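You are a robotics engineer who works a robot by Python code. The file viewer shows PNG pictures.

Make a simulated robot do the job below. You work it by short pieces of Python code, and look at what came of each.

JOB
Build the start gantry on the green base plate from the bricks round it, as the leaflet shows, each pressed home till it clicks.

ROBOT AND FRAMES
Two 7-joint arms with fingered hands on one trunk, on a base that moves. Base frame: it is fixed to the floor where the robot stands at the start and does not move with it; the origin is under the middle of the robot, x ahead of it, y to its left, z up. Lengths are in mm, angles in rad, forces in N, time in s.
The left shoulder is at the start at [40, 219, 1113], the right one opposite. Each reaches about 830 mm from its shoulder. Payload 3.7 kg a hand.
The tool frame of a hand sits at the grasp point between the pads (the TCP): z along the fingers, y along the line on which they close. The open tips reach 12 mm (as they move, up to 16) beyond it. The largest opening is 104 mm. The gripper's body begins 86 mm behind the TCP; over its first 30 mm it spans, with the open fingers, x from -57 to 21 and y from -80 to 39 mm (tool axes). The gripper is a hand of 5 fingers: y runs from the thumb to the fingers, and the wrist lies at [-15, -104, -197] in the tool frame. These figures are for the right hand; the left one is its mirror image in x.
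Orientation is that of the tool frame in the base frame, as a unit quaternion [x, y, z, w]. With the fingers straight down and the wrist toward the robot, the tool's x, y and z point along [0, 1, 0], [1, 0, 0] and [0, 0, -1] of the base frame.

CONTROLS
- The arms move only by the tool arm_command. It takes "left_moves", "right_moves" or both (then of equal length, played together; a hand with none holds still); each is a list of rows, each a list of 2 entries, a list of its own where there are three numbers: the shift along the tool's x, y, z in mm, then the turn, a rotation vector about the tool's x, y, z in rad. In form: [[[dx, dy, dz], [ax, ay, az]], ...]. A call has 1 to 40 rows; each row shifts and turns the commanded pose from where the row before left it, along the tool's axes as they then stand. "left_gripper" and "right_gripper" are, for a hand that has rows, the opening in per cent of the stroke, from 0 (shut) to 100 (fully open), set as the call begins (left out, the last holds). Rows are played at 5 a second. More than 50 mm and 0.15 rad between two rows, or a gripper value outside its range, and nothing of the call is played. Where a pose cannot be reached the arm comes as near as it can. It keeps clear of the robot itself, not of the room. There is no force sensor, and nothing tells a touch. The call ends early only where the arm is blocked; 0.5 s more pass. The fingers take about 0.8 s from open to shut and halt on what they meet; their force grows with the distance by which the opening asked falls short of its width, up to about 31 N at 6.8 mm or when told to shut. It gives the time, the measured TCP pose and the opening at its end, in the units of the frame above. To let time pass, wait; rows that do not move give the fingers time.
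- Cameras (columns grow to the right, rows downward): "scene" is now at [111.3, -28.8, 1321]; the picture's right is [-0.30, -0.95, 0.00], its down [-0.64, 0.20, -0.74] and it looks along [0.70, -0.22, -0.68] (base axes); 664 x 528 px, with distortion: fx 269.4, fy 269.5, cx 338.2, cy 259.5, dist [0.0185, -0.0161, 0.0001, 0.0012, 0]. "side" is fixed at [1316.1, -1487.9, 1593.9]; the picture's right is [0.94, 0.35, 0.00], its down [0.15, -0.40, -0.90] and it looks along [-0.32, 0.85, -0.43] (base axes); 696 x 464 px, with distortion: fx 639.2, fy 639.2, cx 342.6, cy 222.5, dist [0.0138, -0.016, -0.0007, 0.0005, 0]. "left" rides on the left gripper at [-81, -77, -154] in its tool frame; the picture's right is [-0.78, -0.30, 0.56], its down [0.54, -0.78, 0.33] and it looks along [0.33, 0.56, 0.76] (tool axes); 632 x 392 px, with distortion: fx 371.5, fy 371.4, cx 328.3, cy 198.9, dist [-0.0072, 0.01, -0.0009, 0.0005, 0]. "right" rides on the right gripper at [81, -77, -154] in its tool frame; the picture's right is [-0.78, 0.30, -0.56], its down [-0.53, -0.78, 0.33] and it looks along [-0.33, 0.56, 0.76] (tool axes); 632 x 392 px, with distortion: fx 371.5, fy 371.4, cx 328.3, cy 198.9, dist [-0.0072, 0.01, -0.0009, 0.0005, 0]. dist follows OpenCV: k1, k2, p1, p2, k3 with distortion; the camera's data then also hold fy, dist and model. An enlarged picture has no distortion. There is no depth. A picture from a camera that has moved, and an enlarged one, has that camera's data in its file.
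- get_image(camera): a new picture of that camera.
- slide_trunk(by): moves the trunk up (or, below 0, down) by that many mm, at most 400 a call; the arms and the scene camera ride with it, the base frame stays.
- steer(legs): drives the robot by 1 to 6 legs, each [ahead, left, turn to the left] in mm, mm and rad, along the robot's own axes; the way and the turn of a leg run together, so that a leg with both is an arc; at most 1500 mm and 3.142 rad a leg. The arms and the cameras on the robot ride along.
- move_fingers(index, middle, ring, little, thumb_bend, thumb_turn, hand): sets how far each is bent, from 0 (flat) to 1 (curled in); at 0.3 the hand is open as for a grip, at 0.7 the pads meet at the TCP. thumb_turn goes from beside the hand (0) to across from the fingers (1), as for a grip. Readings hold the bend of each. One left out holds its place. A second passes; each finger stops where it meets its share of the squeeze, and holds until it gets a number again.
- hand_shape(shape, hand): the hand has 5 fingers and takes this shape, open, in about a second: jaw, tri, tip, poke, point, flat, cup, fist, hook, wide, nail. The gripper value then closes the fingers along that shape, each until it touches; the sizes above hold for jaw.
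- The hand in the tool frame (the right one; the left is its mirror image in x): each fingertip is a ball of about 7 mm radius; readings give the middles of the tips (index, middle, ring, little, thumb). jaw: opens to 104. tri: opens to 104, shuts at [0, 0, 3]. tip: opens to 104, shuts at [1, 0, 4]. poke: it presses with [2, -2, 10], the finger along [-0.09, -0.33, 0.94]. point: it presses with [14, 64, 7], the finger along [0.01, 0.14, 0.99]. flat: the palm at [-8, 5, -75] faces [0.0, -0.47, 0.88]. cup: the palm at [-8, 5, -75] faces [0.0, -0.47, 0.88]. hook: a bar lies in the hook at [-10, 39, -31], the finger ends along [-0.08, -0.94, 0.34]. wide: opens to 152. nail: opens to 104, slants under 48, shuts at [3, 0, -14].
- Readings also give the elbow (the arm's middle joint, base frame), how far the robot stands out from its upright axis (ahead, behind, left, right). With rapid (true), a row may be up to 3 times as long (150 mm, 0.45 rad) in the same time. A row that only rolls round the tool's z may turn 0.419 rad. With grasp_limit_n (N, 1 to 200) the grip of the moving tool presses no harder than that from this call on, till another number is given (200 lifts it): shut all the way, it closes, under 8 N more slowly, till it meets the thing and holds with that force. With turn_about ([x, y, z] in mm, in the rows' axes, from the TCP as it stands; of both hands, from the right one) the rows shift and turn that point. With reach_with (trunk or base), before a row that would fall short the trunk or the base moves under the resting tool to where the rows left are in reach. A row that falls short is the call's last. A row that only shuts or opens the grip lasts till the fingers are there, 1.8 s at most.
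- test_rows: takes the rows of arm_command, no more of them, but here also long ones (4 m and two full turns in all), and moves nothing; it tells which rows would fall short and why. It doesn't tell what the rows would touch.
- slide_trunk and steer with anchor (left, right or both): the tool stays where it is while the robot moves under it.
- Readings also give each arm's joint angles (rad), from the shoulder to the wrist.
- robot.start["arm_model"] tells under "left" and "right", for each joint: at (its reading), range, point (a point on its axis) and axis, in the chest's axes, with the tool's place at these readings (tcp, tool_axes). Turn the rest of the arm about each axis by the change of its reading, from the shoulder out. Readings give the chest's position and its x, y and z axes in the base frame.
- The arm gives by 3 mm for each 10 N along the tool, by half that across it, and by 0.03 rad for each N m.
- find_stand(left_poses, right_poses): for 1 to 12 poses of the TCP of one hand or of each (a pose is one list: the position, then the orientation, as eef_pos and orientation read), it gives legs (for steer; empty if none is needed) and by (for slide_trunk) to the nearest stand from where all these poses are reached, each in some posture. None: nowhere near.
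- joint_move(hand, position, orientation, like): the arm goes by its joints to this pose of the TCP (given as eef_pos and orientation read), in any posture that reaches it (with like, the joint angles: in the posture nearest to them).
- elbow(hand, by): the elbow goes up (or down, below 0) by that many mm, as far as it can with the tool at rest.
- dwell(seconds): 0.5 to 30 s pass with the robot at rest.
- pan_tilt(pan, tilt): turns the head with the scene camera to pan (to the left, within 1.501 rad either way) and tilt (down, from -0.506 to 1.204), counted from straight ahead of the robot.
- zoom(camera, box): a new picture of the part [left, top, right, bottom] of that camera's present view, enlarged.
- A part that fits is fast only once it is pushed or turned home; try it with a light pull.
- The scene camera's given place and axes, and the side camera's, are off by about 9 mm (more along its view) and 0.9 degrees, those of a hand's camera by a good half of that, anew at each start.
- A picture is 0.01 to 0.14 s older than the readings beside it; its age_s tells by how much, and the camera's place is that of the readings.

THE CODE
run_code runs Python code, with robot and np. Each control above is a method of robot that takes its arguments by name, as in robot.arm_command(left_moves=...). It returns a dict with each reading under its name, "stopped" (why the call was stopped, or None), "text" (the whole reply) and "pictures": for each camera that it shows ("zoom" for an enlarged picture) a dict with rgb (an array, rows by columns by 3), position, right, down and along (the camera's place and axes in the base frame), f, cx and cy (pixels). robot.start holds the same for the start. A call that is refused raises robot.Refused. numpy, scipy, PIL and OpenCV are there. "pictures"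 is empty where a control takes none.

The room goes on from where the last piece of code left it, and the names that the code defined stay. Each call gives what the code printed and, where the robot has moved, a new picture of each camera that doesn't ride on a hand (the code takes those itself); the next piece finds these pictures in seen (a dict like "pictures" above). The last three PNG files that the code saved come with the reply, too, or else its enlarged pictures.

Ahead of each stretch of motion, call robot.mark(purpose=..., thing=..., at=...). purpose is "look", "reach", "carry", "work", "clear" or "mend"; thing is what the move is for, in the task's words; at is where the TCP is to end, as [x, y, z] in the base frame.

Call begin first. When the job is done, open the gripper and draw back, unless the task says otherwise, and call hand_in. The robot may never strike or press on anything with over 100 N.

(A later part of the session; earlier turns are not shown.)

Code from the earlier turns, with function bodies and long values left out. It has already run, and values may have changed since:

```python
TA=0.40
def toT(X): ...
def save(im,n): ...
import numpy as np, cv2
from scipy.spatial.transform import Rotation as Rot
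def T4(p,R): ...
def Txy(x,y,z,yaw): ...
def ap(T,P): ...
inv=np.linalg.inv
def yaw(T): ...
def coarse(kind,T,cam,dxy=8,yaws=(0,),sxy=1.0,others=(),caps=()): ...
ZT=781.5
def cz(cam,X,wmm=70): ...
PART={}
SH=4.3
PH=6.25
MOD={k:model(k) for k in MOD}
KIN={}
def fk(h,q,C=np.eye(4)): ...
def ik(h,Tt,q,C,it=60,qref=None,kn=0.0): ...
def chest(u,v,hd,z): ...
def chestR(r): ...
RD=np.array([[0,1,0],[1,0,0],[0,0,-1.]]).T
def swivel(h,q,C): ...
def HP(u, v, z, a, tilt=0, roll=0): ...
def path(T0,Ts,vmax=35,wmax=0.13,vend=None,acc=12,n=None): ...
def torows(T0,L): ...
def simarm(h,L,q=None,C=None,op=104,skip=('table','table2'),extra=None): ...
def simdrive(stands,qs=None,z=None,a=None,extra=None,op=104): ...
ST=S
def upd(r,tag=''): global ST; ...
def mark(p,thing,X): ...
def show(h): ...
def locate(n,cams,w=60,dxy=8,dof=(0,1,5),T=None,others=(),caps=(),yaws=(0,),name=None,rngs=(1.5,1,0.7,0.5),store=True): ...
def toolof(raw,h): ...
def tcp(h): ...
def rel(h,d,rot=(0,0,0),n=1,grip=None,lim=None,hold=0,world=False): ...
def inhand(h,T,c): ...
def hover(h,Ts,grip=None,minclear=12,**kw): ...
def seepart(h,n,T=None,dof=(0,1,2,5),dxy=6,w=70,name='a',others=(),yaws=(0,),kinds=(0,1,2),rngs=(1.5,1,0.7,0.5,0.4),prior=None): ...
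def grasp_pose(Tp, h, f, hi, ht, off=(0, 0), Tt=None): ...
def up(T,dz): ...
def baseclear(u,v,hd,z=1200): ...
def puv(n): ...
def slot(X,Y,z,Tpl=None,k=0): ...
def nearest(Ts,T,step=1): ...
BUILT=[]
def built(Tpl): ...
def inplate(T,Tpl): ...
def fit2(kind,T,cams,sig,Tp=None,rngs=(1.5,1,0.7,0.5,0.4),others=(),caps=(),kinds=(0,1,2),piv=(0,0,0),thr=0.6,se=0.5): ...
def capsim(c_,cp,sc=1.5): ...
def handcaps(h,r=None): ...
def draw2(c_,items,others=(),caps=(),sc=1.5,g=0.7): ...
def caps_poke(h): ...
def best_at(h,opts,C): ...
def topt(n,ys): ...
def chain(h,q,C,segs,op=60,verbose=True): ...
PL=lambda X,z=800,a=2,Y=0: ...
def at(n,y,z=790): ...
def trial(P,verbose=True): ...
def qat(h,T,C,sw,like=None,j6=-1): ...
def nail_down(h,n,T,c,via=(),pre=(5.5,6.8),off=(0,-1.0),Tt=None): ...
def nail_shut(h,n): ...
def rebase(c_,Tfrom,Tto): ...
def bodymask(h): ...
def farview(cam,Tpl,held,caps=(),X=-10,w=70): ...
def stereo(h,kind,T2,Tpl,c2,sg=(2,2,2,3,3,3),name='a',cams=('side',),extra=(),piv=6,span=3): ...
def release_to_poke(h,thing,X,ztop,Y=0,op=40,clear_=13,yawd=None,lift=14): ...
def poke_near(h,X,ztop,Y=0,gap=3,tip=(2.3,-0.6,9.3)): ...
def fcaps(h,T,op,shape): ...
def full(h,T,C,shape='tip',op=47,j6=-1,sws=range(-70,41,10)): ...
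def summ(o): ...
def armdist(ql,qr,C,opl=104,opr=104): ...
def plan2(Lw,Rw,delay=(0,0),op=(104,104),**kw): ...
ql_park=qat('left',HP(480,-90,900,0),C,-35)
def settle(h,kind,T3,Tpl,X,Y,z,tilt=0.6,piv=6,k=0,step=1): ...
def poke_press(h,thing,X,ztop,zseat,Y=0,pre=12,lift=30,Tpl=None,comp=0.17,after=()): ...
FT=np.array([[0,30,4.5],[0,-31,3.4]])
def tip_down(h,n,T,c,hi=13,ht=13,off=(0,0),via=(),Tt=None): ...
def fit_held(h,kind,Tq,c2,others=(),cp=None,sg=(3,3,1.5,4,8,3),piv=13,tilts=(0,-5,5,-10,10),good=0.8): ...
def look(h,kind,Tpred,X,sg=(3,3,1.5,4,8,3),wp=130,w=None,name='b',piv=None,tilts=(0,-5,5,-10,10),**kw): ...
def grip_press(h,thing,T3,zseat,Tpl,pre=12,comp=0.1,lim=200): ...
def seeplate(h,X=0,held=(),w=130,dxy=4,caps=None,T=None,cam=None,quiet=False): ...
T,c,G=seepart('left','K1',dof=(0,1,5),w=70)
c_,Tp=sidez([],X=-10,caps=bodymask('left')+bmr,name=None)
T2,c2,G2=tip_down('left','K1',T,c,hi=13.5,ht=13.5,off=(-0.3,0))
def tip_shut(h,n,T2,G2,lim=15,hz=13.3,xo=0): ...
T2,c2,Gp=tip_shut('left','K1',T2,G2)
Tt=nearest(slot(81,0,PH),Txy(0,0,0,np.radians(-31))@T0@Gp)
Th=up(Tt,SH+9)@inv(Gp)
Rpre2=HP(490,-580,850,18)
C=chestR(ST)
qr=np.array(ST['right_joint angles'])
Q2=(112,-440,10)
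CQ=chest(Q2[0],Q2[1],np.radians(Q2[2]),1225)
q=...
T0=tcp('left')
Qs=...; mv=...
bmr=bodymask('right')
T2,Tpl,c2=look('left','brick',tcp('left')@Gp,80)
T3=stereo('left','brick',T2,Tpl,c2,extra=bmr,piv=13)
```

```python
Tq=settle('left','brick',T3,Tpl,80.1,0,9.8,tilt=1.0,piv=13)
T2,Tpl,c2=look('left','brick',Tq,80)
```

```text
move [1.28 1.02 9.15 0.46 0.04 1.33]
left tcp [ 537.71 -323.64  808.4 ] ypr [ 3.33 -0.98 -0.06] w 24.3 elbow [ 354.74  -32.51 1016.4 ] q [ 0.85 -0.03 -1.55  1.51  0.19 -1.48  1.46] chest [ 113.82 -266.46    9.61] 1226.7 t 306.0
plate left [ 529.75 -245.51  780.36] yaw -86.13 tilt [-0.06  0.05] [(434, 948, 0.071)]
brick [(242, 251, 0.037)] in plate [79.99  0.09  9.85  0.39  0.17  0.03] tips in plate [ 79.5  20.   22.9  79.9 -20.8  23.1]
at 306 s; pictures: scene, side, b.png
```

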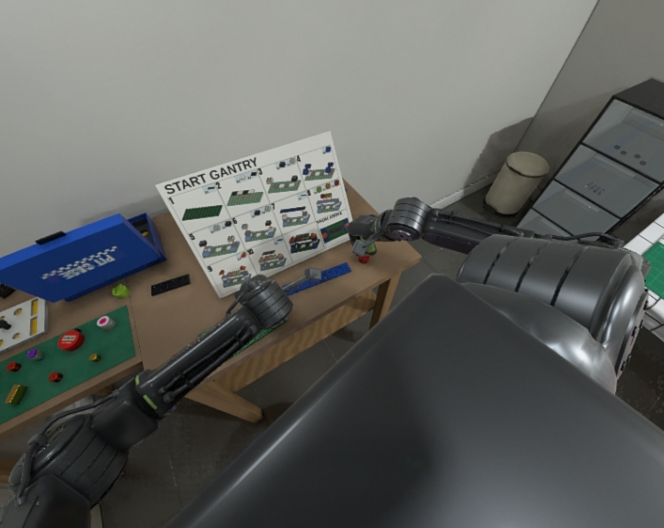

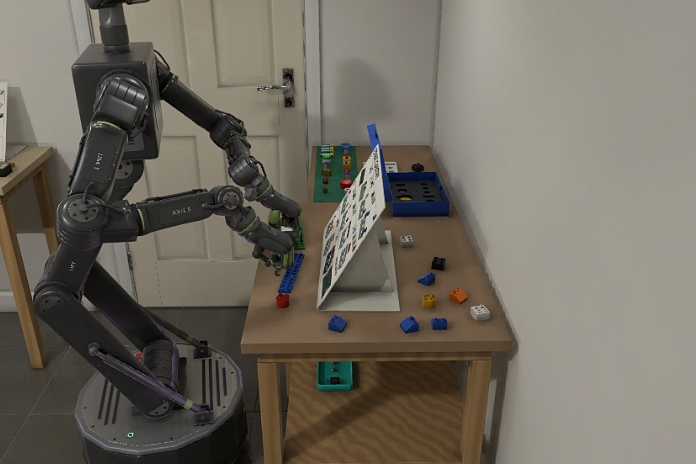

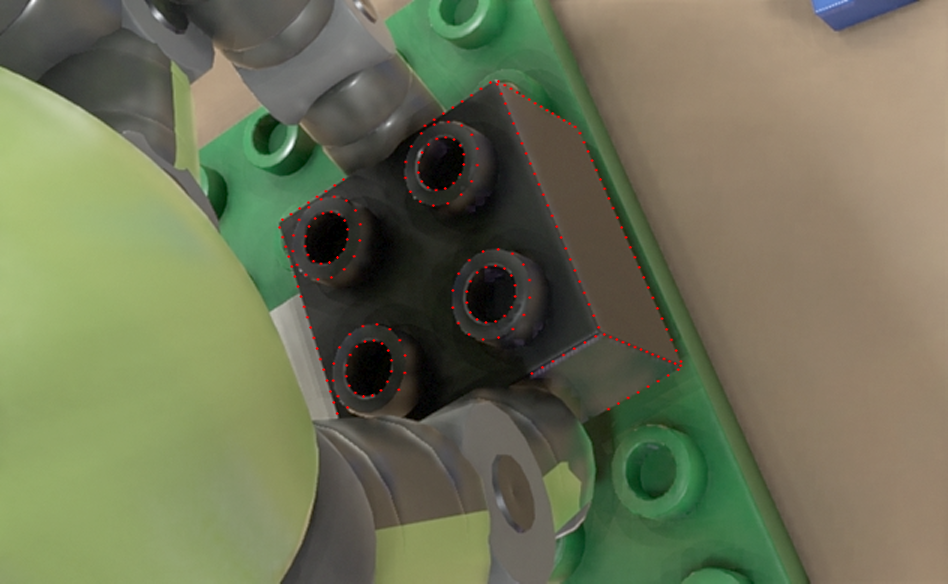

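```python
def press_pull(h,thing,T3,zseat,pre=12,comp=0.1,lim=200,pull=2.5):
    Tpl=PART['G'][1];T0=tcp(h);dz=(inv(Tpl)@T3)[2,3]-zseat;Tb=up(T0,-(dz+pre));Tb[:3,3]-=T0[:3,1]*comp*pre
    mark('work',thing,up(T0,-dz)[:3,3]);L=path(T0,[Tb],vmax=4,acc=2)+[Tb]+path(Tb,[up(T0,-dz+pull)],vmax=6,acc=3)
    upd(robot.arm_command(**{h+'_moves':torows(T0,L),h+'_gripper':0,'grasp_limit_n':lim}),'go');show(h)
def pulled(h,kind,L,Gt,name='a',X=None):
    # the plate may be turned and have one end raised; L is the part's place in the plate
    cp=handcaps(h);Tq=tcp(h)@Gt;c2=cz(h,ap(Tq,[0,0,MOD[kind]['h']/2]),65)
    Tp=Tq@inv(L);T2,st=fit_held(h,kind,Tq,c2,built(Tp),cp,(2,2,2,4,4,4),13,(0,-3,3));Tp=T2@inv(L)
    X=L[0,3] if X is None else X;c1=cz(h,ap(Tp,[X,0,8]),130);best=None;Pv=Txy(L[0,3],L[1,3],L[2,3],0)
    for da,t in((0,0),(1,0),(-1,0),(0,1),(0,-1)):
        T=Tp@Pv@T4(np.zeros(3),Rot.from_euler('zy',[da,t],degrees=True).as_matrix())@inv(Pv);oth=built(T)+[(kind,T2)]
        T,s=coarse('green',T,c1,3,(0,),sxy=0.7,others=oth,caps=cp);T,sp,sd=fit2('green',T,[c1],(3,3,3,1.5,1.5,2),rngs=(1.5,1.2,1,0.7,0.5,0.5),others=oth,caps=cp,piv=(X,0,8))
        if best is None or sp[0][2]<best[0]: best=(sp[0][2],T,sp)
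        if sp[0][2]<(0.08 if h=='left' else 0.1): break
    T=best[1];PART['G'][1]=Txy(T[0,3],T[1,3],ZT,yaw(T));e=inplate(T2,T)
    print('plate',toT(T[:3,3]),'yaw %.2f'%np.degrees(yaw(T)-TA),'tilt',np.degrees(T[2,:2]),best[2]);print(kind,st,'in plate',e,'tips',ap(inv(T)@tcp(h),np.array(ST[h+'_fingertips'])[[0,4]]).ravel().round(1))
    if name: save(np.vstack([draw2(c2,[(kind,T2)],others=built(T),caps=cp),draw2(c1,[('green',T)],others=built(T)+[(kind,T2)],caps=cp)]),name)
    return T2,T,e
Lk=nearest(Txy(80,0,6.4,0),inv(Tpl)@T2);Gt=inv(tcp('left'))@T2
press_pull('left','black brick',T2,6.4)
T2,Tpl,e=pulled('left','brick',Lk,Gt)
```

```text
left tcp [ 536.5  -324.98  806.3 ] ypr [ 3.33 -0.83 -0.03] w 21.2 elbow [ 352.74  -31.34 1017.9 ] q [ 0.84 -0.03 -1.54  1.51  0.18 -1.48  1.45] chest [ 114.19 -266.61    9.59] 1226.6 t 308.5
plate [ 530.79 -246.53  782.67] yaw -86.16 tilt [ 0.6  -0.29] [(404, 915, 0.081)]
brick [(240, 251, 0.035)] in plate [80.24 -0.05  6.66  0.08 -0.12 -0.01] tips [ 78.5  19.   19.4  78.9 -19.6  20.5]
at 309 s; pictures: scene, side, a.png
```

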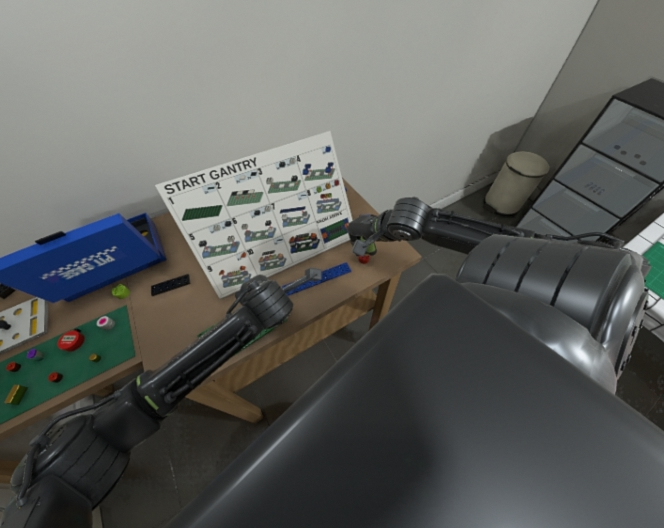

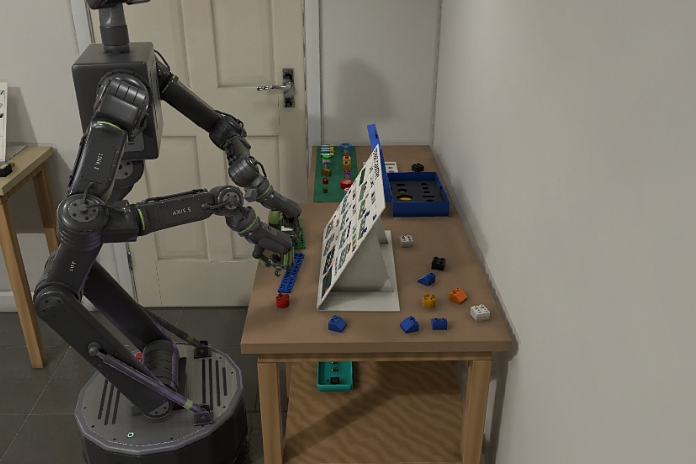

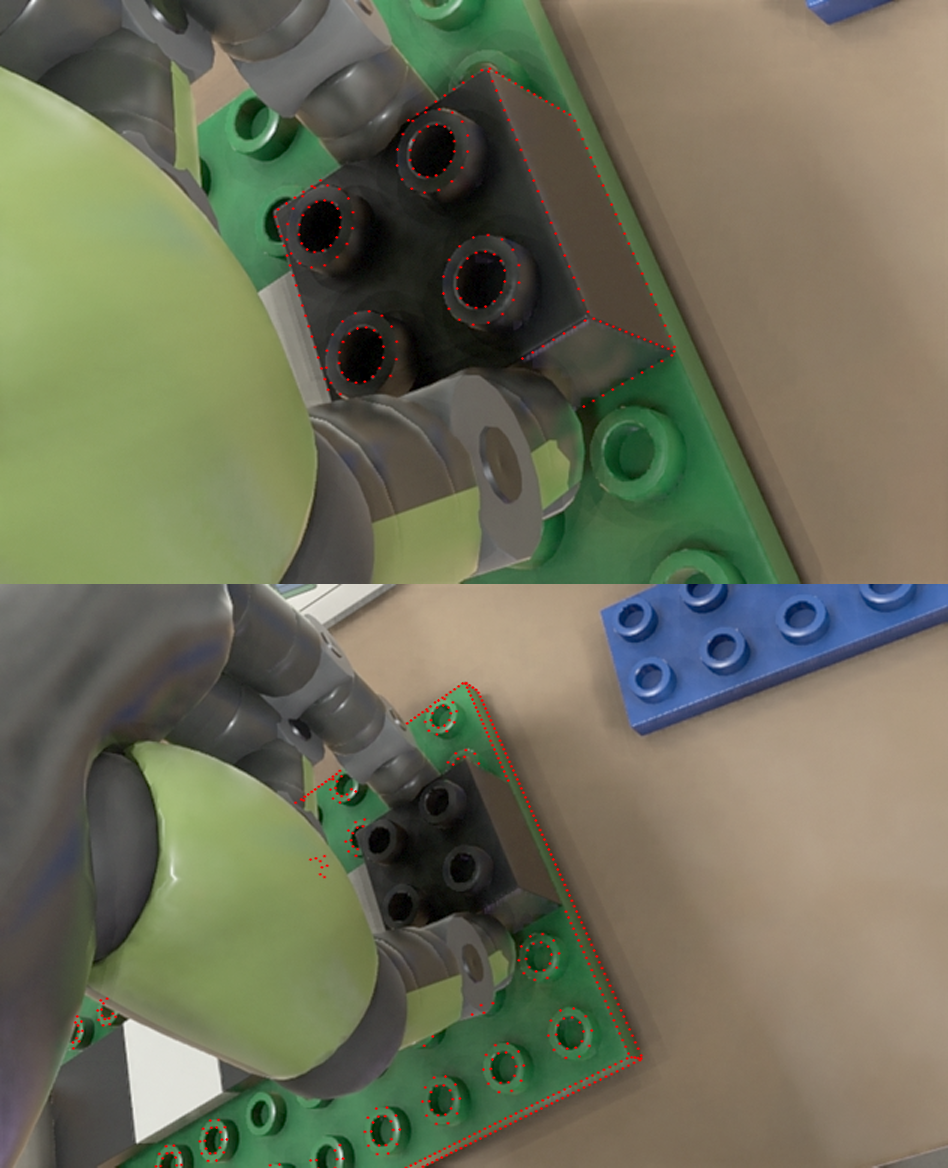

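```python
BUILT.append(('K1',Txy(80,0,6.4,0)))
def letgo(h,thing,down=2.7,op=47,to=(),rise=32,vmax=35):
    if down: rel(h,[0,0,-down],world=True,grip=0,lim=15)
    T0=tcp(h);W=[up(T0,rise)]+list(to);mark('clear',thing,W[-1][:3,3]);L=path(T0,W,vmax=vmax,acc=8);sa=simarm(h,L,op=op);print(len(L),sa);assert sa['err']<2 and sa['margin']>0.05
    upd(robot.arm_command(**{h+'_moves':[[[0,0,0],[0,0,0]]]+torows(T0,L),h+'_gripper':op}),'go');show(h)
Lpark=HP(480,20,925,10)
letgo('left','black brick',to=[HP(520,-250,880,5),Lpark])
TgS=grasp_pose(PART['S1'][1],'right',FT,12.5,12.5,Tt=HP(0,0,0,66));print(toT(TgS[:3,3]))
print(simdrive([Q2],op=48))
```

```text
15 {'q': array([ 0.87,  1.1 , -1.21,  2.3 ,  0.57, -1.32,  1.23]), 'err': np.float64(0.0), 'margin': np.float64(0.21), 'sw': -8, 'worst': [(54, 'leaf', 'fing', 0), (113, 'clutter', 'fing', 11), (143, 'supL', 'fing', 2)]}
left tcp [481.71  19.99 928.7 ] ypr [9.7  0.11 0.2 ] w 47.8 elbow [ 197.2   249.18 1129.6 ] q [ 0.89  1.09 -1.2   2.3   0.59 -1.34  1.22] chest [ 111.73 -263.95    9.61] 1226.7 t 314.3
[ 662.72 -710.13  796.54]
([[-29.719307445520432, -173.5268479181945, 0.006806624501198372]], [(48, 'leaf', 'r_fing', 0.25), (59, 'table', 'r_fing', 0.0), (91, 'legFR', 'r_fing', 0.92), (118, 'clutter', 'l_fing', 0.0), (125, 'supR', 'r_fing', 0.0)])
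at 314 s; pictures: scene, side
```

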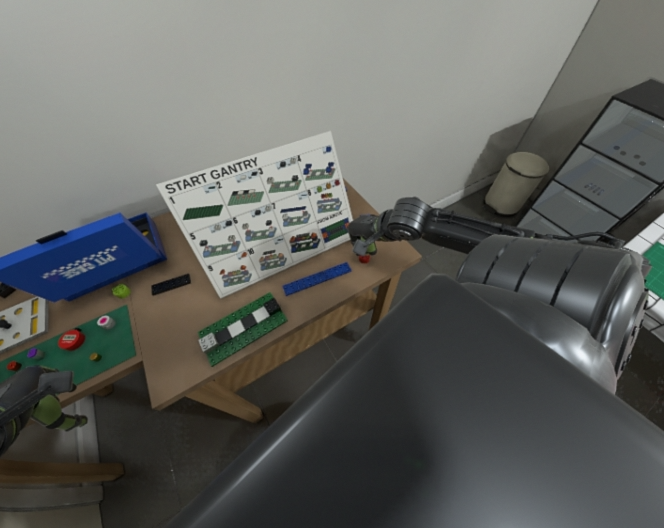

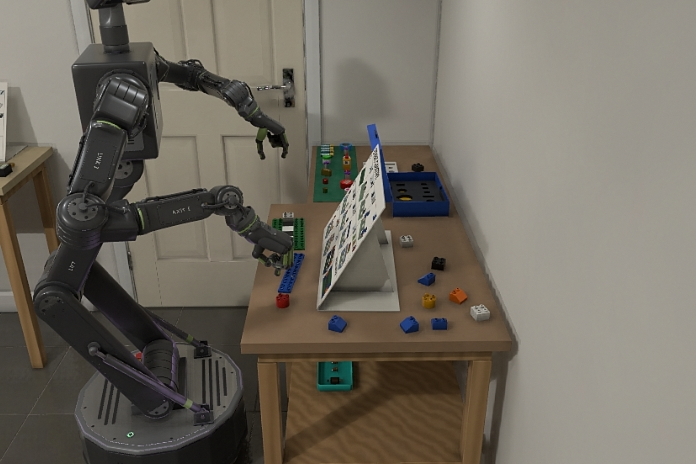

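```python
PU,PV,PA=puv('G');Tpl=PART['G'][1]
def PS(X,Y,z,dy=90):
    p=toT(ap(Tpl,[X,Y,0]));return HP(p[0],p[1],z,PA+90+dy)
qr=np.array(ST['right_joint angles']);qlp=np.array(ST['left_joint angles'])
for Q3 in[(190,-520,25),(200,-560,28),(180,-580,35)]:
    CQ=chest(Q3[0],Q3[1],np.radians(Q3[2]),1226);print(Q3,baseclear(*Q3),toT(fk('right',qr,CQ)[0][:3,3]),simdrive([Q3],op=48)[1][:2])
    q=chain('right',qr,CQ,[('S1',[HP(680,-780,850,55),at('S1',90,835),at('S1',90,796)]),('BL',[at('S1',90,835),HP(610,-745,850,72),HP(520,-670,860,85),HP(530,-300,865,92),PS(-80,32,850),PS(-80,32,803)]),
      ('S2',[PS(-80,32,860),HP(520,-660,865,90),HP(620,-770,860,95),HP(780,-760,850,105),at('S2',270,835),at('S2',270,796)]),('FL',[at('S2',270,840),HP(760,-765,855,100),HP(620,-770,860,95),HP(520,-660,865,90),PS(-80,-32,865),PS(-80,-32,803)]),
      ('S3',[PS(-80,-32,860),HP(520,-660,865,90),HP(620,-790,860,70),HP(880,-790,850,10),at('S3',-90,835),at('S3',-90,796)]),('FR',[at('S3',-90,840),HP(880,-790,850,10),HP(620,-790,860,70),HP(520,-660,865,90),PS(80,-32,865),PS(80,-32,803)])],op=48)
```

```text
(190, -520, 25) 84 [ 669.75 -717.98  851.16] [(2, 'leaf', 'r_fing', 0.5), (59, 'table', 'r_fing', 0.0)]
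S1       11 [-1.13  1.79  0.33  1.83  2.73 -0.1  -1.53] err 103.0 mg 0.02 sw 38 [(10, 'leaf', 'fing', 8), (80, 'supR', 'fing', 8)]
BL       23 [-1.13  2.55  0.61  1.73  2.84  0.34 -0.97] err 597.6 mg 0.02 sw 43 [(-8, 'leaf', 'palm', 18), (59, 'supR', 'fing', 0)]
S2       35 [ 0.93  0.7  -0.7   0.36  1.62 -1.52 -2.01] err 523.8 mg 0.02 sw 0 [(-14, 'leaf', 'fing', 2), (12, 'supL', 'fing', 3)]
FL       27 [-1.13  2.55  0.65  1.94  2.84  0.59 -1.23] err 613.2 mg 0.02 sw 41 [(29, 'leaf', 'palm', 23), (53, 'legFL', 'fing', 26)]
S3       40 [ 0.55  0.86 -0.65  1.23  0.56 -0.9   0.78] err 515.3 mg 0.02 sw -22 [(-2, 'leaf', 'fing', 0), (44, 'legBR', 'fing', 39)]
FR       28 [-1.13  2.55  0.57  2.05  2.84  0.49 -1.16] err 400.0 mg 0.02 sw 43 [(14, 'leaf', 'wr', 1), (51, 'supR', 'cam', 0)]
(200, -560, 28) 54 [ 689.45 -732.6   851.16] [(3, 'leaf', 'r_fing', 0.46), (54, 'legFR', 'base', 1.0)]
S1       10 [-1.13  1.77  0.35  1.93  0.8  -0.05  0.43] err 119.0 mg 0.02 sw 36 [(10, 'leaf', 'fing', 7), (79, 'supR', 'fing', 7)]
BL       23 [ 0.79 -0.25 -0.88  0.84  0.71 -0.95 -0.43] err 0.1 mg 0.06 sw -61 [(4, 'leaf', 'fing', 0), (55, 'supR', 'fing', 0)]
S2       27 [-1.13  2.44  0.01  0.99  0.56  1.07  0.69] err 299.4 mg 0.02 sw 74 [(43, 'leaf', 'fing', 17), (69, 'legFL', 'fing', 0)]
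FL       30 [-1.13  2.55  0.91  1.85  0.36 -0.53  1.6 ] err 641.1 mg 0.02 sw 31 [(43, 'leaf', 'fing', 11), (53, 'legFL', 'fing', 29)]
S3       40 [ 0.39  0.19  0.43  1.39 -2.84  1.14  2.98] err 567.5 mg 0.02 sw -90 [(-18, 'leaf', 'cam', 37), (39, 'supR', 'cam', 39)]
FR       30 [ 0.11 -0.17 -0.44  1.74 -2.83  1.42  2.45] err 169.1 mg 0.02 sw -97 [(-23, 'leaf', 'cam', 3), (37, 'supR', 'cam', 0)]
(180, -580, 35) 67 [ 686.84 -691.67  851.16] [(-13, 'leaf', 'r_fing', 0.71), (59, 'table', 'r_fing', 0.0)]
S1       9 [-1.13  1.65  0.24  1.91  0.91 -0.06  0.32] err 28.4 mg 0.02 sw 39 [(10, 'leaf', 'fing', 6), (79, 'supR', 'fing', 6)]
BL       22 [ 1.01 -0.06 -1.31  0.82  1.11 -0.76 -0.24] err 0.1 mg 0.06 sw -28 [(10, 'leaf', 'fing', 1), (60, 'legFL', 'fing', 21)]
S2       27 [ 0.92  1.02 -1.33  0.73  2.29 -1.23 -1.88] err 0.1 mg 0.09 sw 12 [(43, 'leaf', 'fing', 17), (69, 'legFL', 'fing', 0)]
FL       27 [ 0.88 -0.06 -1.22  1.05  0.8  -0.87 -0.02] err 0.1 mg 0.07 sw -39 [(43, 'leaf', 'fing', 8), (53, 'legFL', 'fing', 26)]
S3       32 [-1.13  2.4   0.08  1.4   0.46 -0.34  2.51] err 189.7 mg 0.02 sw 68 [(15, 'leaf', 'cam', 28), (44, 'legBR', 'fing', 31)]
FR       30 [-1.13  2.55  0.68  1.97  0.08 -0.46  1.78] err 385.2 mg 0.02 sw 39 [(18, 'leaf', 'cam', 3), (44, 'wall', 'fing', 0)]
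at 314 s; pictures: none, as the robot has not moved
```

```python
def fastchain(h,q,C,segs):
    out=[]
    for nm,Ts in segs:
        L=path(fk(h,q,C)[0],Ts,vmax=45,wmax=0.14);Qq=[];em=0
        for T in L:
            q,e=ik(h,T,q,C,20);Qq.append(q);em=max(em,e)
            if e>5: return out+[(nm,'fail')],q
        Qq=np.array(Qq);lo,hi=KIN[h]['rng'].T;Mg=np.minimum(Qq-lo,hi-Qq).min(0)
        out.append((nm,'J%d'%(np.argmin(Mg)+1),round(float(Mg.min()),2),'j6',round(float(np.abs(Qq[:,5]).min()),2),'sw',round(swivel(h,q,C))))
    return out,q
SEG=[('S1',[at('S1',90,796)]),('BR',[at('S1',90,835),HP(610,-745,850,72),HP(530,-670,855,85),PS(80,32,855),PS(80,32,803)]),
      ('S2',[PS(80,32,855),HP(530,-660,855,90),HP(620,-770,855,95),HP(780,-760,850,105),at('S2',270,835),at('S2',270,796)]),('FR',[at('S2',270,840),HP(760,-765,855,100),HP(620,-770,855,95),HP(530,-660,855,90),PS(80,-32,860),PS(80,-32,803)]),
      ('S3',[PS(80,-32,860),HP(530,-660,855,90),HP(620,-790,855,70),HP(880,-790,850,10),at('S3',-90,835),at('S3',-90,796)]),('FL',[at('S3',-90,840),HP(880,-790,850,10),HP(620,-790,855,70),HP(530,-660,855,90),PS(-80,-32,865),PS(-80,-32,803)])]
for Q3 in[(200,-540,25),(205,-560,30),(190,-620,40)]:
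  for z in(1226,1150):
    CQ=chest(Q3[0],Q3[1],np.radians(Q3[2]),z)
    for sw in(-35,-50,-65):
        q=qat('right',at('S1',90,835),CQ,sw);o,q=fastchain('right',q,CQ,SEG);print(Q3,z,sw,' | '.join(' '.join(map(str,x)) for x in o))
```

```text
(200, -540, 25) 1226 -35 S1 J4 0.58 j6 1.14 sw -35 | BR J4 0.16 j6 1.16 sw -70 | S2 J4 0.18 j6 1.16 sw -38 | FR J4 0.15 j6 0.81 sw -62 | S3 fail
(200, -540, 25) 1226 -50 S1 J4 0.58 j6 1.33 sw -50 | BR J4 0.16 j6 1.36 sw -80 | S2 J4 0.18 j6 1.39 sw -47 | FR J4 0.15 j6 1.27 sw -74 | S3 J4 0.15 j6 0.93 sw -44 | FL J2 0.14 j6 0.83 sw -69
(200, -540, 25) 1226 -65 S1 J6 0.43 j6 1.51 sw -65 | BR J4 0.16 j6 1.43 sw -92 | S2 J4 0.18 j6 1.46 sw -58 | FR J4 0.15 j6 1.4 sw -90 | S3 J4 0.15 j6 1.11 sw -72 | FL J2 0.02 j6 1.14 sw -88
(200, -540, 25) 1150 -35 S1 J4 0.44 j6 1.27 sw -35 | BR fail
(200, -540, 25) 1150 -50 S1 J4 0.44 j6 1.48 sw -50 | BR fail
(200, -540, 25) 1150 -65 S1 J6 0.26 j6 1.68 sw -64 | BR fail
(205, -560, 30) 1226 -35 S1 J4 0.51 j6 1.13 sw -35 | BR J4 0.1 j6 1.15 sw -72 | S2 J4 0.12 j6 1.15 sw -32 | FR J4 0.09 j6 0.79 sw -63 | S3 fail
(205, -560, 30) 1226 -50 S1 J4 0.51 j6 1.33 sw -50 | BR J4 0.1 j6 1.35 sw -83 | S2 J4 0.12 j6 1.39 sw -43 | FR J4 0.09 j6 1.25 sw -76 | S3 J4 0.1 j6 0.91 sw -41 | FL J4 0.1 j6 0.79 sw -70
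(205, -560, 30) 1226 -65 S1 J6 0.43 j6 1.51 sw -65 | BR J4 0.1 j6 1.43 sw -95 | S2 J4 0.12 j6 1.46 sw -55 | FR J4 0.09 j6 1.4 sw -93 | S3 J4 0.1 j6 1.15 sw -73 | FL J2 0.02 j6 1.13 sw -90
(205, -560, 30) 1150 -35 S1 J4 0.36 j6 1.27 sw -35 | BR fail
(205, -560, 30) 1150 -50 S1 J4 0.36 j6 1.48 sw -50 | BR fail
(205, -560, 30) 1150 -65 S1 J6 0.25 j6 1.68 sw -64 | BR fail
(190, -620, 40) 1226 -35 S1 J4 0.44 j6 1.09 sw -35 | BR J4 0.07 j6 1.11 sw -72 | S2 J4 0.09 j6 1.1 sw -24 | FR J1 0.07 j6 0.77 sw -61 | S3 J1 0.02 j6 0.61 sw -27 | FL J1 0.02 j6 0.58 sw -67
(190, -620, 40) 1226 -50 S1 J4 0.44 j6 1.28 sw -50 | BR J4 0.07 j6 1.31 sw -83 | S2 J4 0.09 j6 1.35 sw -38 | FR J4 0.08 j6 1.21 sw -75 | S3 J4 0.09 j6 0.94 sw -41 | FL J1 0.07 j6 0.84 sw -69
(190, -620, 40) 1226 -65 S1 J4 0.44 j6 1.46 sw -65 | BR J4 0.07 j6 1.38 sw -95 | S2 J4 0.09 j6 1.41 sw -52 | FR J4 0.08 j6 1.36 sw -93 | S3 J4 0.09 j6 1.19 sw -74 | FL J2 0.04 j6 1.05 sw -90
(190, -620, 40) 1150 -35 S1 J4 0.29 j6 1.24 sw -34 | BR fail
(190, -620, 40) 1150 -50 S1 J4 0.29 j6 1.45 sw -50 | BR fail
(190, -620, 40) 1150 -65 S1 J6 0.29 j6 1.64 sw -64 | BR fail
at 314 s; pictures: none, as the robot has not moved
```

```python
Q3=(195,-535,24);CQ=chest(Q3[0],Q3[1],np.radians(Q3[2]),1226);C=chestR(ST)
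qr=np.array(ST['right_joint angles']);print('now',swivel('right',qr,C),ST['right_elbow'][2])
Lpark=C@Txy(340,390,-280,0)@T4(np.zeros(3),RD);print(toT(Lpark[:3,3]))
ql2=chain('left',np.array(ST['left_joint angles']),C,[('park',[Lpark])])
R3=HP(450,-570,850,42)
for sw in(-30,-40,-50):
    q0=qat('right',fk('right',qr,C)[0],C,sw);print(sw,'elbow z',fk('right',q0,C)[1][3][2])
    q=chain('right',q0,C,[('r',[R3])],op=48);print(toT(fk('right',q,CQ)[0][:3,3]),simdrive([Q3],qs={'right':q,'left':ql2},op=48)[1][:2])
    q=chain('right',q,CQ,[('S1',[HP(650,-745,850,64),at('S1',90,835)])],op=48)
```

```text
now -14.922545920996267 1067.2
[381.62 177.44 946.63]
park     8 [ 0.76  1.8  -1.22  2.31  0.82 -0.65  0.96] err 0.0 mg 0.15 sw 21 [(118, 'clutter', 'fing', 0), (187, 'legFL', 'fing', 0)]
-30 elbow z 1017.4529624078878
r        8 [-0.88  0.99  0.47  2.17  1.24 -0.79 -0.41] err 0.0 mg 0.28 sw -5 [(53, 'leaf', 'fing', 0), (129, 'supR', 'fing', 0)]
[ 599.06 -747.43  849.7 ] [(33, 'leaf', 'r_fing', 0.75), (58, 'table', 'r_fing', 0.96)]
S1       5 [-0.34  1.22 -0.07  1.92  1.43 -0.73 -0.55] err 0.0 mg 0.3 sw -1 [(9, 'leaf', 'fing', 4), (79, 'supR', 'fing', 4)]
-40 elbow z 986.6921549064917
r        8 [-0.74  0.83  0.47  2.17  1.2  -0.97 -0.49] err 0.0 mg 0.33 sw -17 [(53, 'leaf', 'fing', 0), (129, 'supR', 'fing', 0)]
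[ 599.06 -747.43  849.7 ] [(33, 'leaf', 'r_fing', 0.75), (58, 'table', 'r_fing', 0.96)]
S1       5 [-0.33  0.99  0.1   1.92  1.32 -0.96 -0.61] err 0.0 mg 0.39 sw -17 [(9, 'leaf', 'fing', 4), (79, 'supR', 'fing', 4)]
-50 elbow z 960.1353761944487
r        8 [-0.63  0.68  0.5   2.17  1.16 -1.15 -0.57] err 0.0 mg 0.33 sw -28 [(53, 'leaf', 'fing', 0), (129, 'supR', 'fing', 0)]
[ 599.06 -747.43  849.7 ] [(33, 'leaf', 'r_fing', 0.75), (58, 'table', 'r_fing', 0.96)]
S1       5 [-0.29  0.81  0.21  1.92  1.23 -1.15 -0.68] err 0.0 mg 0.39 sw -31 [(9, 'leaf', 'fing', 4), (79, 'supR', 'fing', 4)]
at 314 s; pictures: none, as the robot has not moved
```

```python
mark('reach','blue slope',TgS[:3,3])
upd(robot.hand_shape(shape='tip',hand='right'))
upd(robot.elbow(hand='right',by=-140),'elbow');show('right')
C=chestR(ST);Lpark=C@Txy(385,360,-290,0)@T4(np.zeros(3),RD)
mv,Qs=plan2([Lpark],[R3],vmax=35,op=(48,60))
upd(robot.arm_command(right_gripper=47,**mv),'go');show('right');show('left')
legs,w=simdrive([Q3],op=48);print(legs,w[:3]);assert w[0][0]>25
upd(robot.steer(legs=legs),'steer');show('right')
o=locate('S1',['right'],w=60,dxy=6,caps=handcaps('right'),store=False,name='a')
```

```text
right tcp [ 523.07 -580.41  848.  ] ypr [ 4.82 -0.06 -0.1 ] w 98.7 elbow [ 150.57 -581.43  929.6 ] q [-0.24  0.29  0.48  2.17  0.5  -1.4  -0.13] chest [ 113.11 -263.01    9.61] 1225.2 t 317.1
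left 7 {'q': array([ 0.81,  1.58, -1.19,  2.24,  0.8 , -0.83,  0.97]), 'err': np.float64(0.0), 'margin': np.float64(0.21), 'sw': 11, 'worst': [(117, 'clutter', 'fing', 0), (185, 'legFL', 'fing', 0), (194, 'leg2a', 'fing', 0)]}
right 7 {'q': array([-0.49,  0.47,  0.58,  2.17,  1.08, -1.39, -0.69]), 'err': np.float64(0.0), 'margin': np.float64(0.33), 'sw': -45, 'worst': [(73, 'leaf', 'fing', 0), (131, 'legFR', 'fing', 2), (150, 'supR', 'fing', 0)]}
arms apart 282
right tcp [ 450.04 -572.88  848.4 ] ypr [41.9  -0.05 -0.22] w 48.5 elbow [ 101.31 -639.64  969.1 ] q [-0.49  0.46  0.58  2.17  1.08 -1.38 -0.7 ] chest [ 110.3  -263.23    9.61] 1225.0 t 319.7
left tcp [430.54 156.27 932.7 ] ypr [ 9.7  -0.11 -0.2 ] w 47.8 elbow [  72.99  277.15 1220.6 ] q [ 0.79  1.59 -1.17  2.24  0.78 -0.81  0.99] chest [ 110.3  -263.23    9.61] 1225.0 t 319.7
[[2.5174959677473536, -285.39969025944237, 0.2511527244145082]] [(56, 'table', 'r_fing', 0.17), (62, 'leaf', 'r_fing', 0.79), (69, 'legFR', 'base', 1.0)]
right tcp [ 599.93 -758.39  848.3 ] ypr [55.95 -0.02 -0.23] w 48.5 elbow [ 276.35 -911.79  973.9 ] q [-0.49  0.46  0.58  2.17  1.08 -1.38 -0.7 ] chest [ 196.66 -541.75   23.67] 1224.4 t 322.0
S1 right [ 661.46 -709.72  780.09] yaw -24.17 [(133, 145, 0.067)]
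at 322 s; pictures: scene, side, a.png
```

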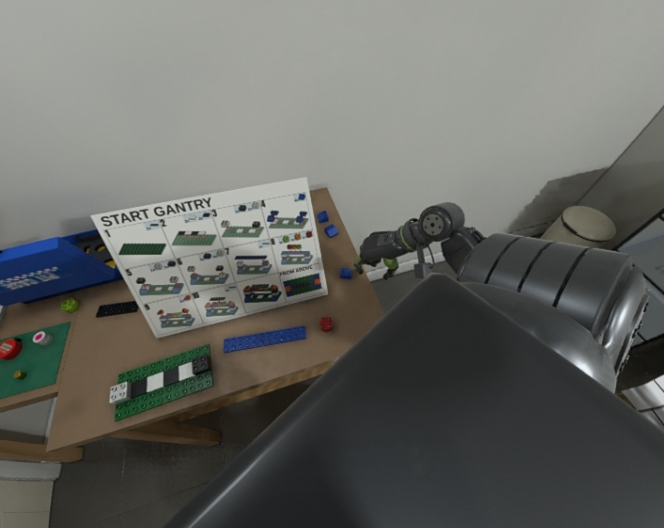

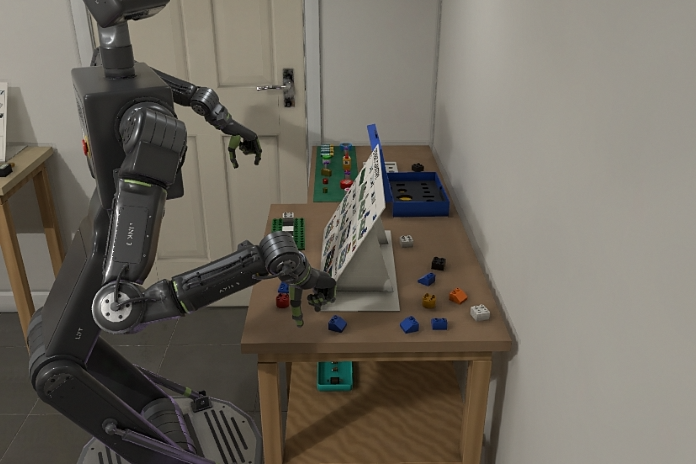

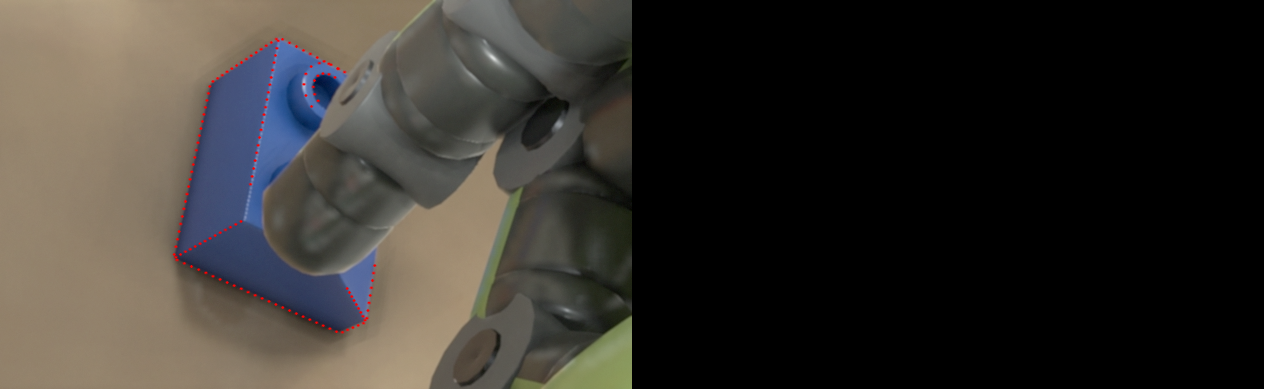

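```python
PART['S1'][1]=o[0][0]
TgS=grasp_pose(PART['S1'][1],'right',FT,12.5,12.5,off=(1,0),Tt=HP(0,0,0,66))
hover('right',[up(TgS,44)@Txy(0,-10,0,0),up(TgS,26)],vmax=22,acc=7,minclear=7)
T,c,G=seepart('right','S1',dof=(0,1,5),w=70,name='b')
T2,c2,G2=tip_down('right','S1',T,c,hi=12.5,ht=12.5,off=(1,0))
```

```text
sim 7 {'q': array([-0.21,  0.55,  0.32,  1.91,  1.08, -1.36, -0.8 ]), 'err': np.float64(0.0), 'margin': np.float64(0.36), 'sw': -49, 'worst': [(10, 'leaf', 'fing', 5), (101, 'supR', 'fing', 6), (113, 'legFR', 'fing', 0)]}
right tcp [ 661.84 -710.3   821.3 ] ypr [65.71 -1.14  0.13] w 48.5 elbow [ 357.27 -901.17  963.4 ] q [-0.21  0.56  0.32  1.92  1.09 -1.35 -0.8 ] chest [ 197.15 -543.15   23.67] 1225.0 t 323.8
S1 right [ 662.95 -708.63  780.09] yaw -24.04 tilt [0. 0.] [(200, 245, 0.073)] tips in part [ -0.01  31.1   39.34   0.01 -32.53  39.95]
4 {'q': array([-0.21,  0.53,  0.29,  1.85,  1.07, -1.3 , -0.86]), 'err': np.float64(0.1), 'margin': np.float64(0.61), 'sw': -49, 'worst': [(11, 'leaf', 'fing', 0), (101, 'supR', 'fing', 0), (120, 'legFR', 'fing', 3)]}
right tcp [ 664.25 -712.3   794.2 ] ypr [65.71 -1.14  0.13] w 48.5 elbow [ 351.81 -887.89  955.5 ] q [-0.21  0.52  0.3   1.85  1.06 -1.3  -0.87] chest [ 197.19 -543.06   23.67] 1225.2 t 325.1
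S1 right [ 661.94 -710.33  780.09] yaw -23.95 tilt [0. 0.] [(242, 269, 0.074)] tips in part [  0.92  31.96   9.32   0.76 -31.66   9.89]
at 325 s; pictures: scene, side, b.png, a.png
```

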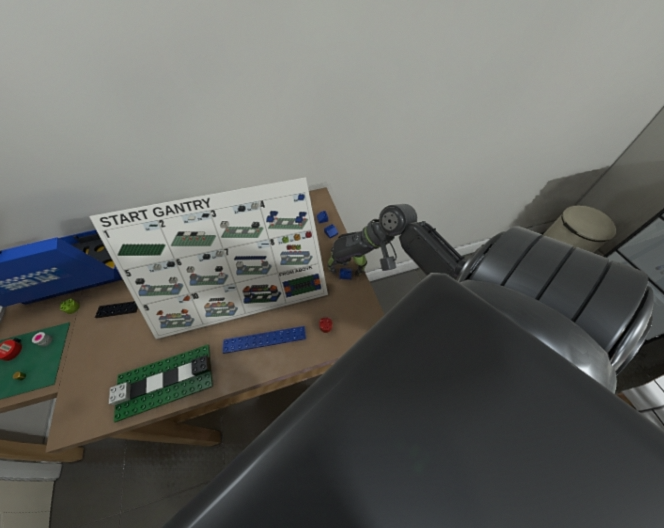

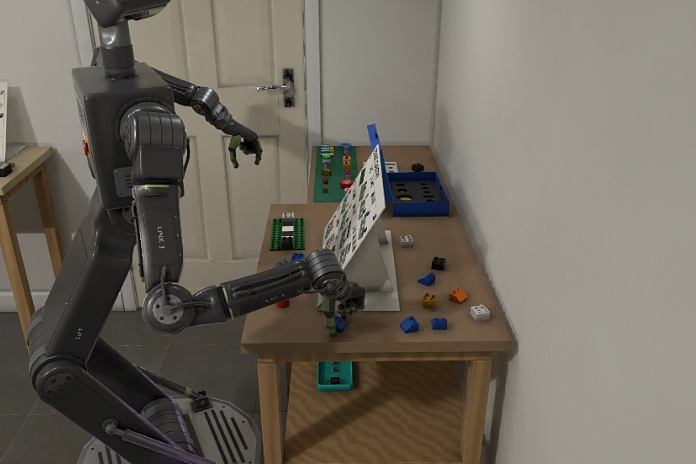

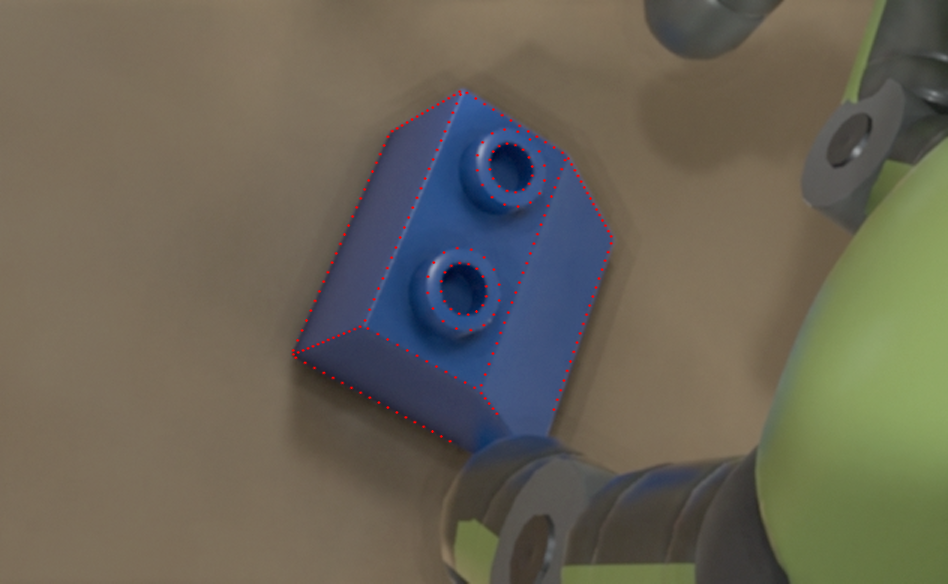

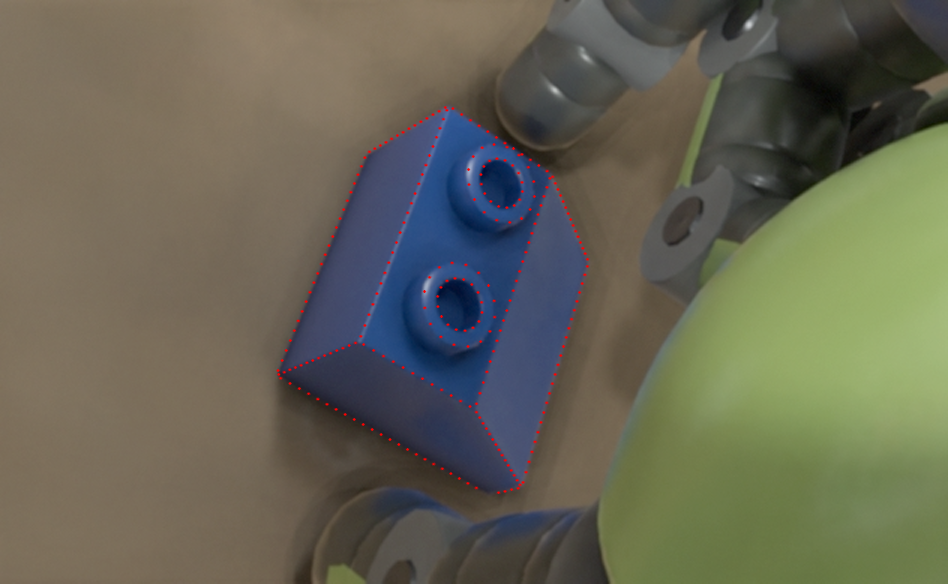

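```python
def seepart(h,n,T=None,dof=None,dxy=6,w=70,name='a',others=(),yaws=(0,),**kw):
    k=PART[n][0];T=PART[n][1] if T is None else T;T=Txy(T[0,3],T[1,3],ZT,yaw(T));cp=handcaps(h)
    c_=cz(h,ap(T,[0,0,MOD[k]['h']/2]),w);T2=T
    if dxy: T2,s=coarse(k,T,c_,dxy,yaws,sxy=0.8,others=others,caps=cp)
    T2,st,sd=fit2(k,T2,[c_],(5,5,1.2,0.3,0.3,5),rngs=(1.5,1.2,1,0.7,0.5,0.4),others=others,caps=cp)
    if name: save(draw2(c_,[(k,T2)],caps=cp),name)
    d=T2[:3,3]-c_['position'];d/=-d[2];b=(0.7 if n[0]=='W' else 0.25) if h=='right' else (0 if n[0]=='W' else -0.3)
    T2=Txy(*(T2[:3,3]+d*b),yaw(T2));G=inhand(h,T2,c_);f=np.array(ST[h+'_fingertips'])[[0,4]]
    print(n,h,toT(T2[:3,3]),'yaw %.2f'%np.degrees(yaw(T2)-TA),st,'tips in part',ap(inv(G),f).ravel())
    return T2,c_,G
T2,c2,G2=seepart('right','S1',dxy=3,name=None)
def tip_shut(h,n,T2,G2,lim=15,hz=13.3,xo=0):
    f=ap(inv(G2),np.array(ST[h+'_fingertips'])[[0,4]]);m=f.mean(0);e=np.array([xo,0,hz])-m
    if np.abs(e).max()<1.2: rel(h,[0,0,0],grip=0,lim=lim,hold=0)
    else: rel(h,T2[:3,:3]@e,world=True,grip=0,lim=lim,hold=3)
    PART[n][1]=T2;print('corr',e,'w',ST[h+'_gripper_width'])
    return seepart(h,n,dxy=3,w=70)
T2,c2,Gp=tip_shut('right','S1',T2,G2,hz=12.3,xo=-1.2)
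```

```text
S1 right [ 662.29 -710.22  779.62] yaw -23.99 [(257, 269, 0.048)] tips in part [  0.63  31.72   9.78   0.51 -31.91  10.35]
corr [-1.77  0.09  2.24] w 26.2
S1 right [ 661.2  -710.85  780.2 ] yaw -24.55 [(192, 205, 0.057)] tips in part [ -2.13  18.5   12.45  -1.78 -21.62  13.01]
at 326 s; pictures: scene, side, a.png
```

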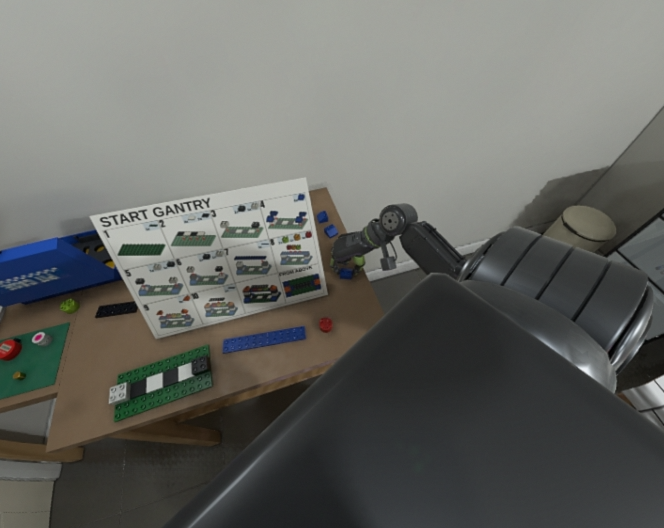

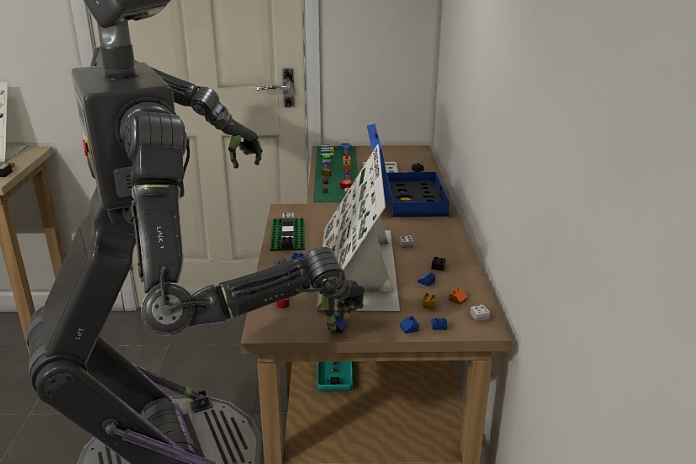

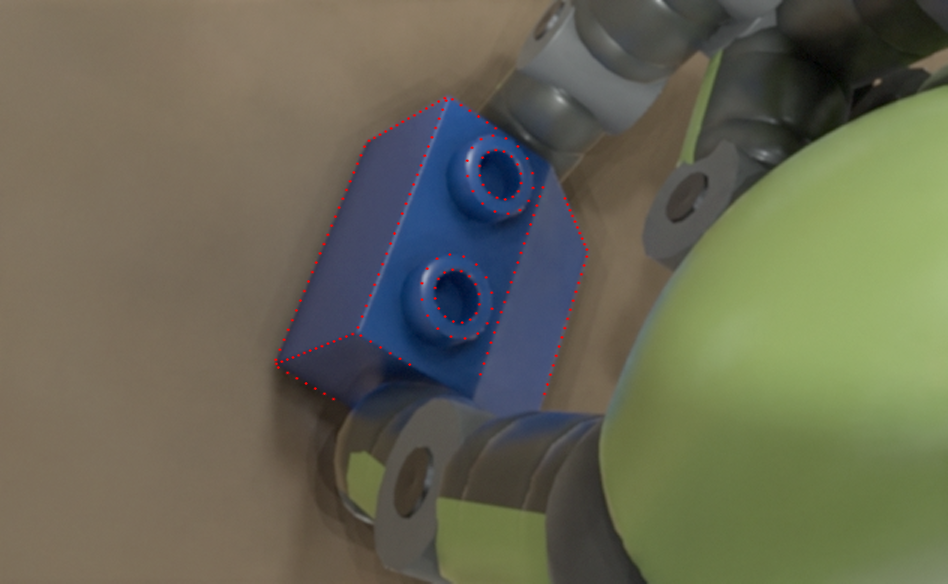

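```python
T0=tcp('right');Tt=slot(80,32,6.4,k=1);Th=slot(80,37,PH+SH+8,k=1)@inv(Gp);print(toT(Th[:3,3]))
mark('carry','blue slope',(Tt@inv(Gp))[:3,3])
W=[up(T0,26),HP(640,-738,842,68),HP(575,-735,848,76),HP(525,-670,850,86),HP(540,-420,850,92),up(Th,26),Th]
L=path(T0,W,vmax=35,acc=7);print(len(L),simarm('right',L,op=30));print(robot.test_rows(right_moves=torows(T0,L))['text'])
```

```text
[ 571.23 -324.17  814.94]
22 {'q': array([ 0.35, -0.02, -0.51,  1.58,  0.57, -1.37, -0.66]), 'err': np.float64(0.0), 'margin': np.float64(0.17), 'sw': -80, 'worst': [(12, 'leaf', 'fing', 1), (89, 'legFR', 'fing', 7), (96, 'supL', 'palm', 19)]}
every row is in reach
right fingertips at the last pose, as now bent (base frame): [[643.0, -60.0, 810.0], [661.0, -77.0, 862.0], [677.0, -72.0, 870.0], [688.0, -68.0, 877.0], [661.0, -96.0, 810.0]]
at 326 s; pictures: scene, side
```

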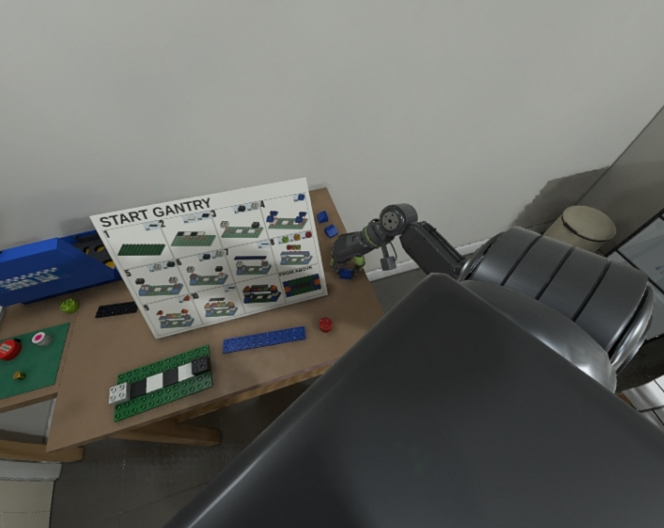

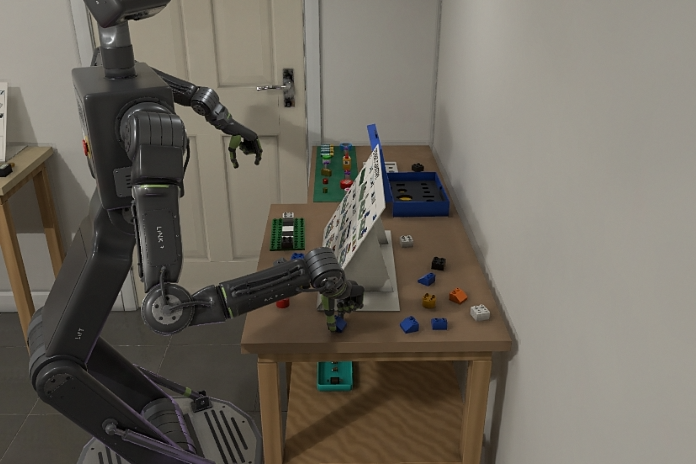

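```python
upd(robot.arm_command(right_moves=torows(T0,L)),'go');show('right')
T2,Tpl,c2=look('right','slope',tcp('right')@Gp,80)
T3=stereo('right','slope',T2,Tpl,c2,piv=13,cams=('scene',))
```

```text
right tcp [ 569.85 -324.42  812.3 ] ypr [94.15 -0.95  0.01] w 24.6 elbow [ 489.55 -701.3   957.8 ] q [ 0.5   0.18 -0.81  1.6   0.75 -1.2  -0.42] chest [ 197.38 -541.07   23.67] 1225.5 t 331.6
plate right [ 531.31 -243.93  779.36] yaw -88.35 tilt [-0.    0.16] [(500, 1156, 0.11)]
slope [(182, 197, 0.058)] in plate [80.42 34.8  17.86 -0.91 -0.39  2.61] tips in plate [ 62.   33.8  30.  101.3  34.3  30.8]
scene plate [(1032, 1342, 0.071)]
stereo [79.79 35.35 16.73 -0.91 -0.39  2.61] [(7, 1.4), (7, 1.5), (7, 1.5), (7, 1.5), (6, 1.5), (6, 1.6), (6, 1.6)]
at 332 s; pictures: scene, side, b.png, a.png
```

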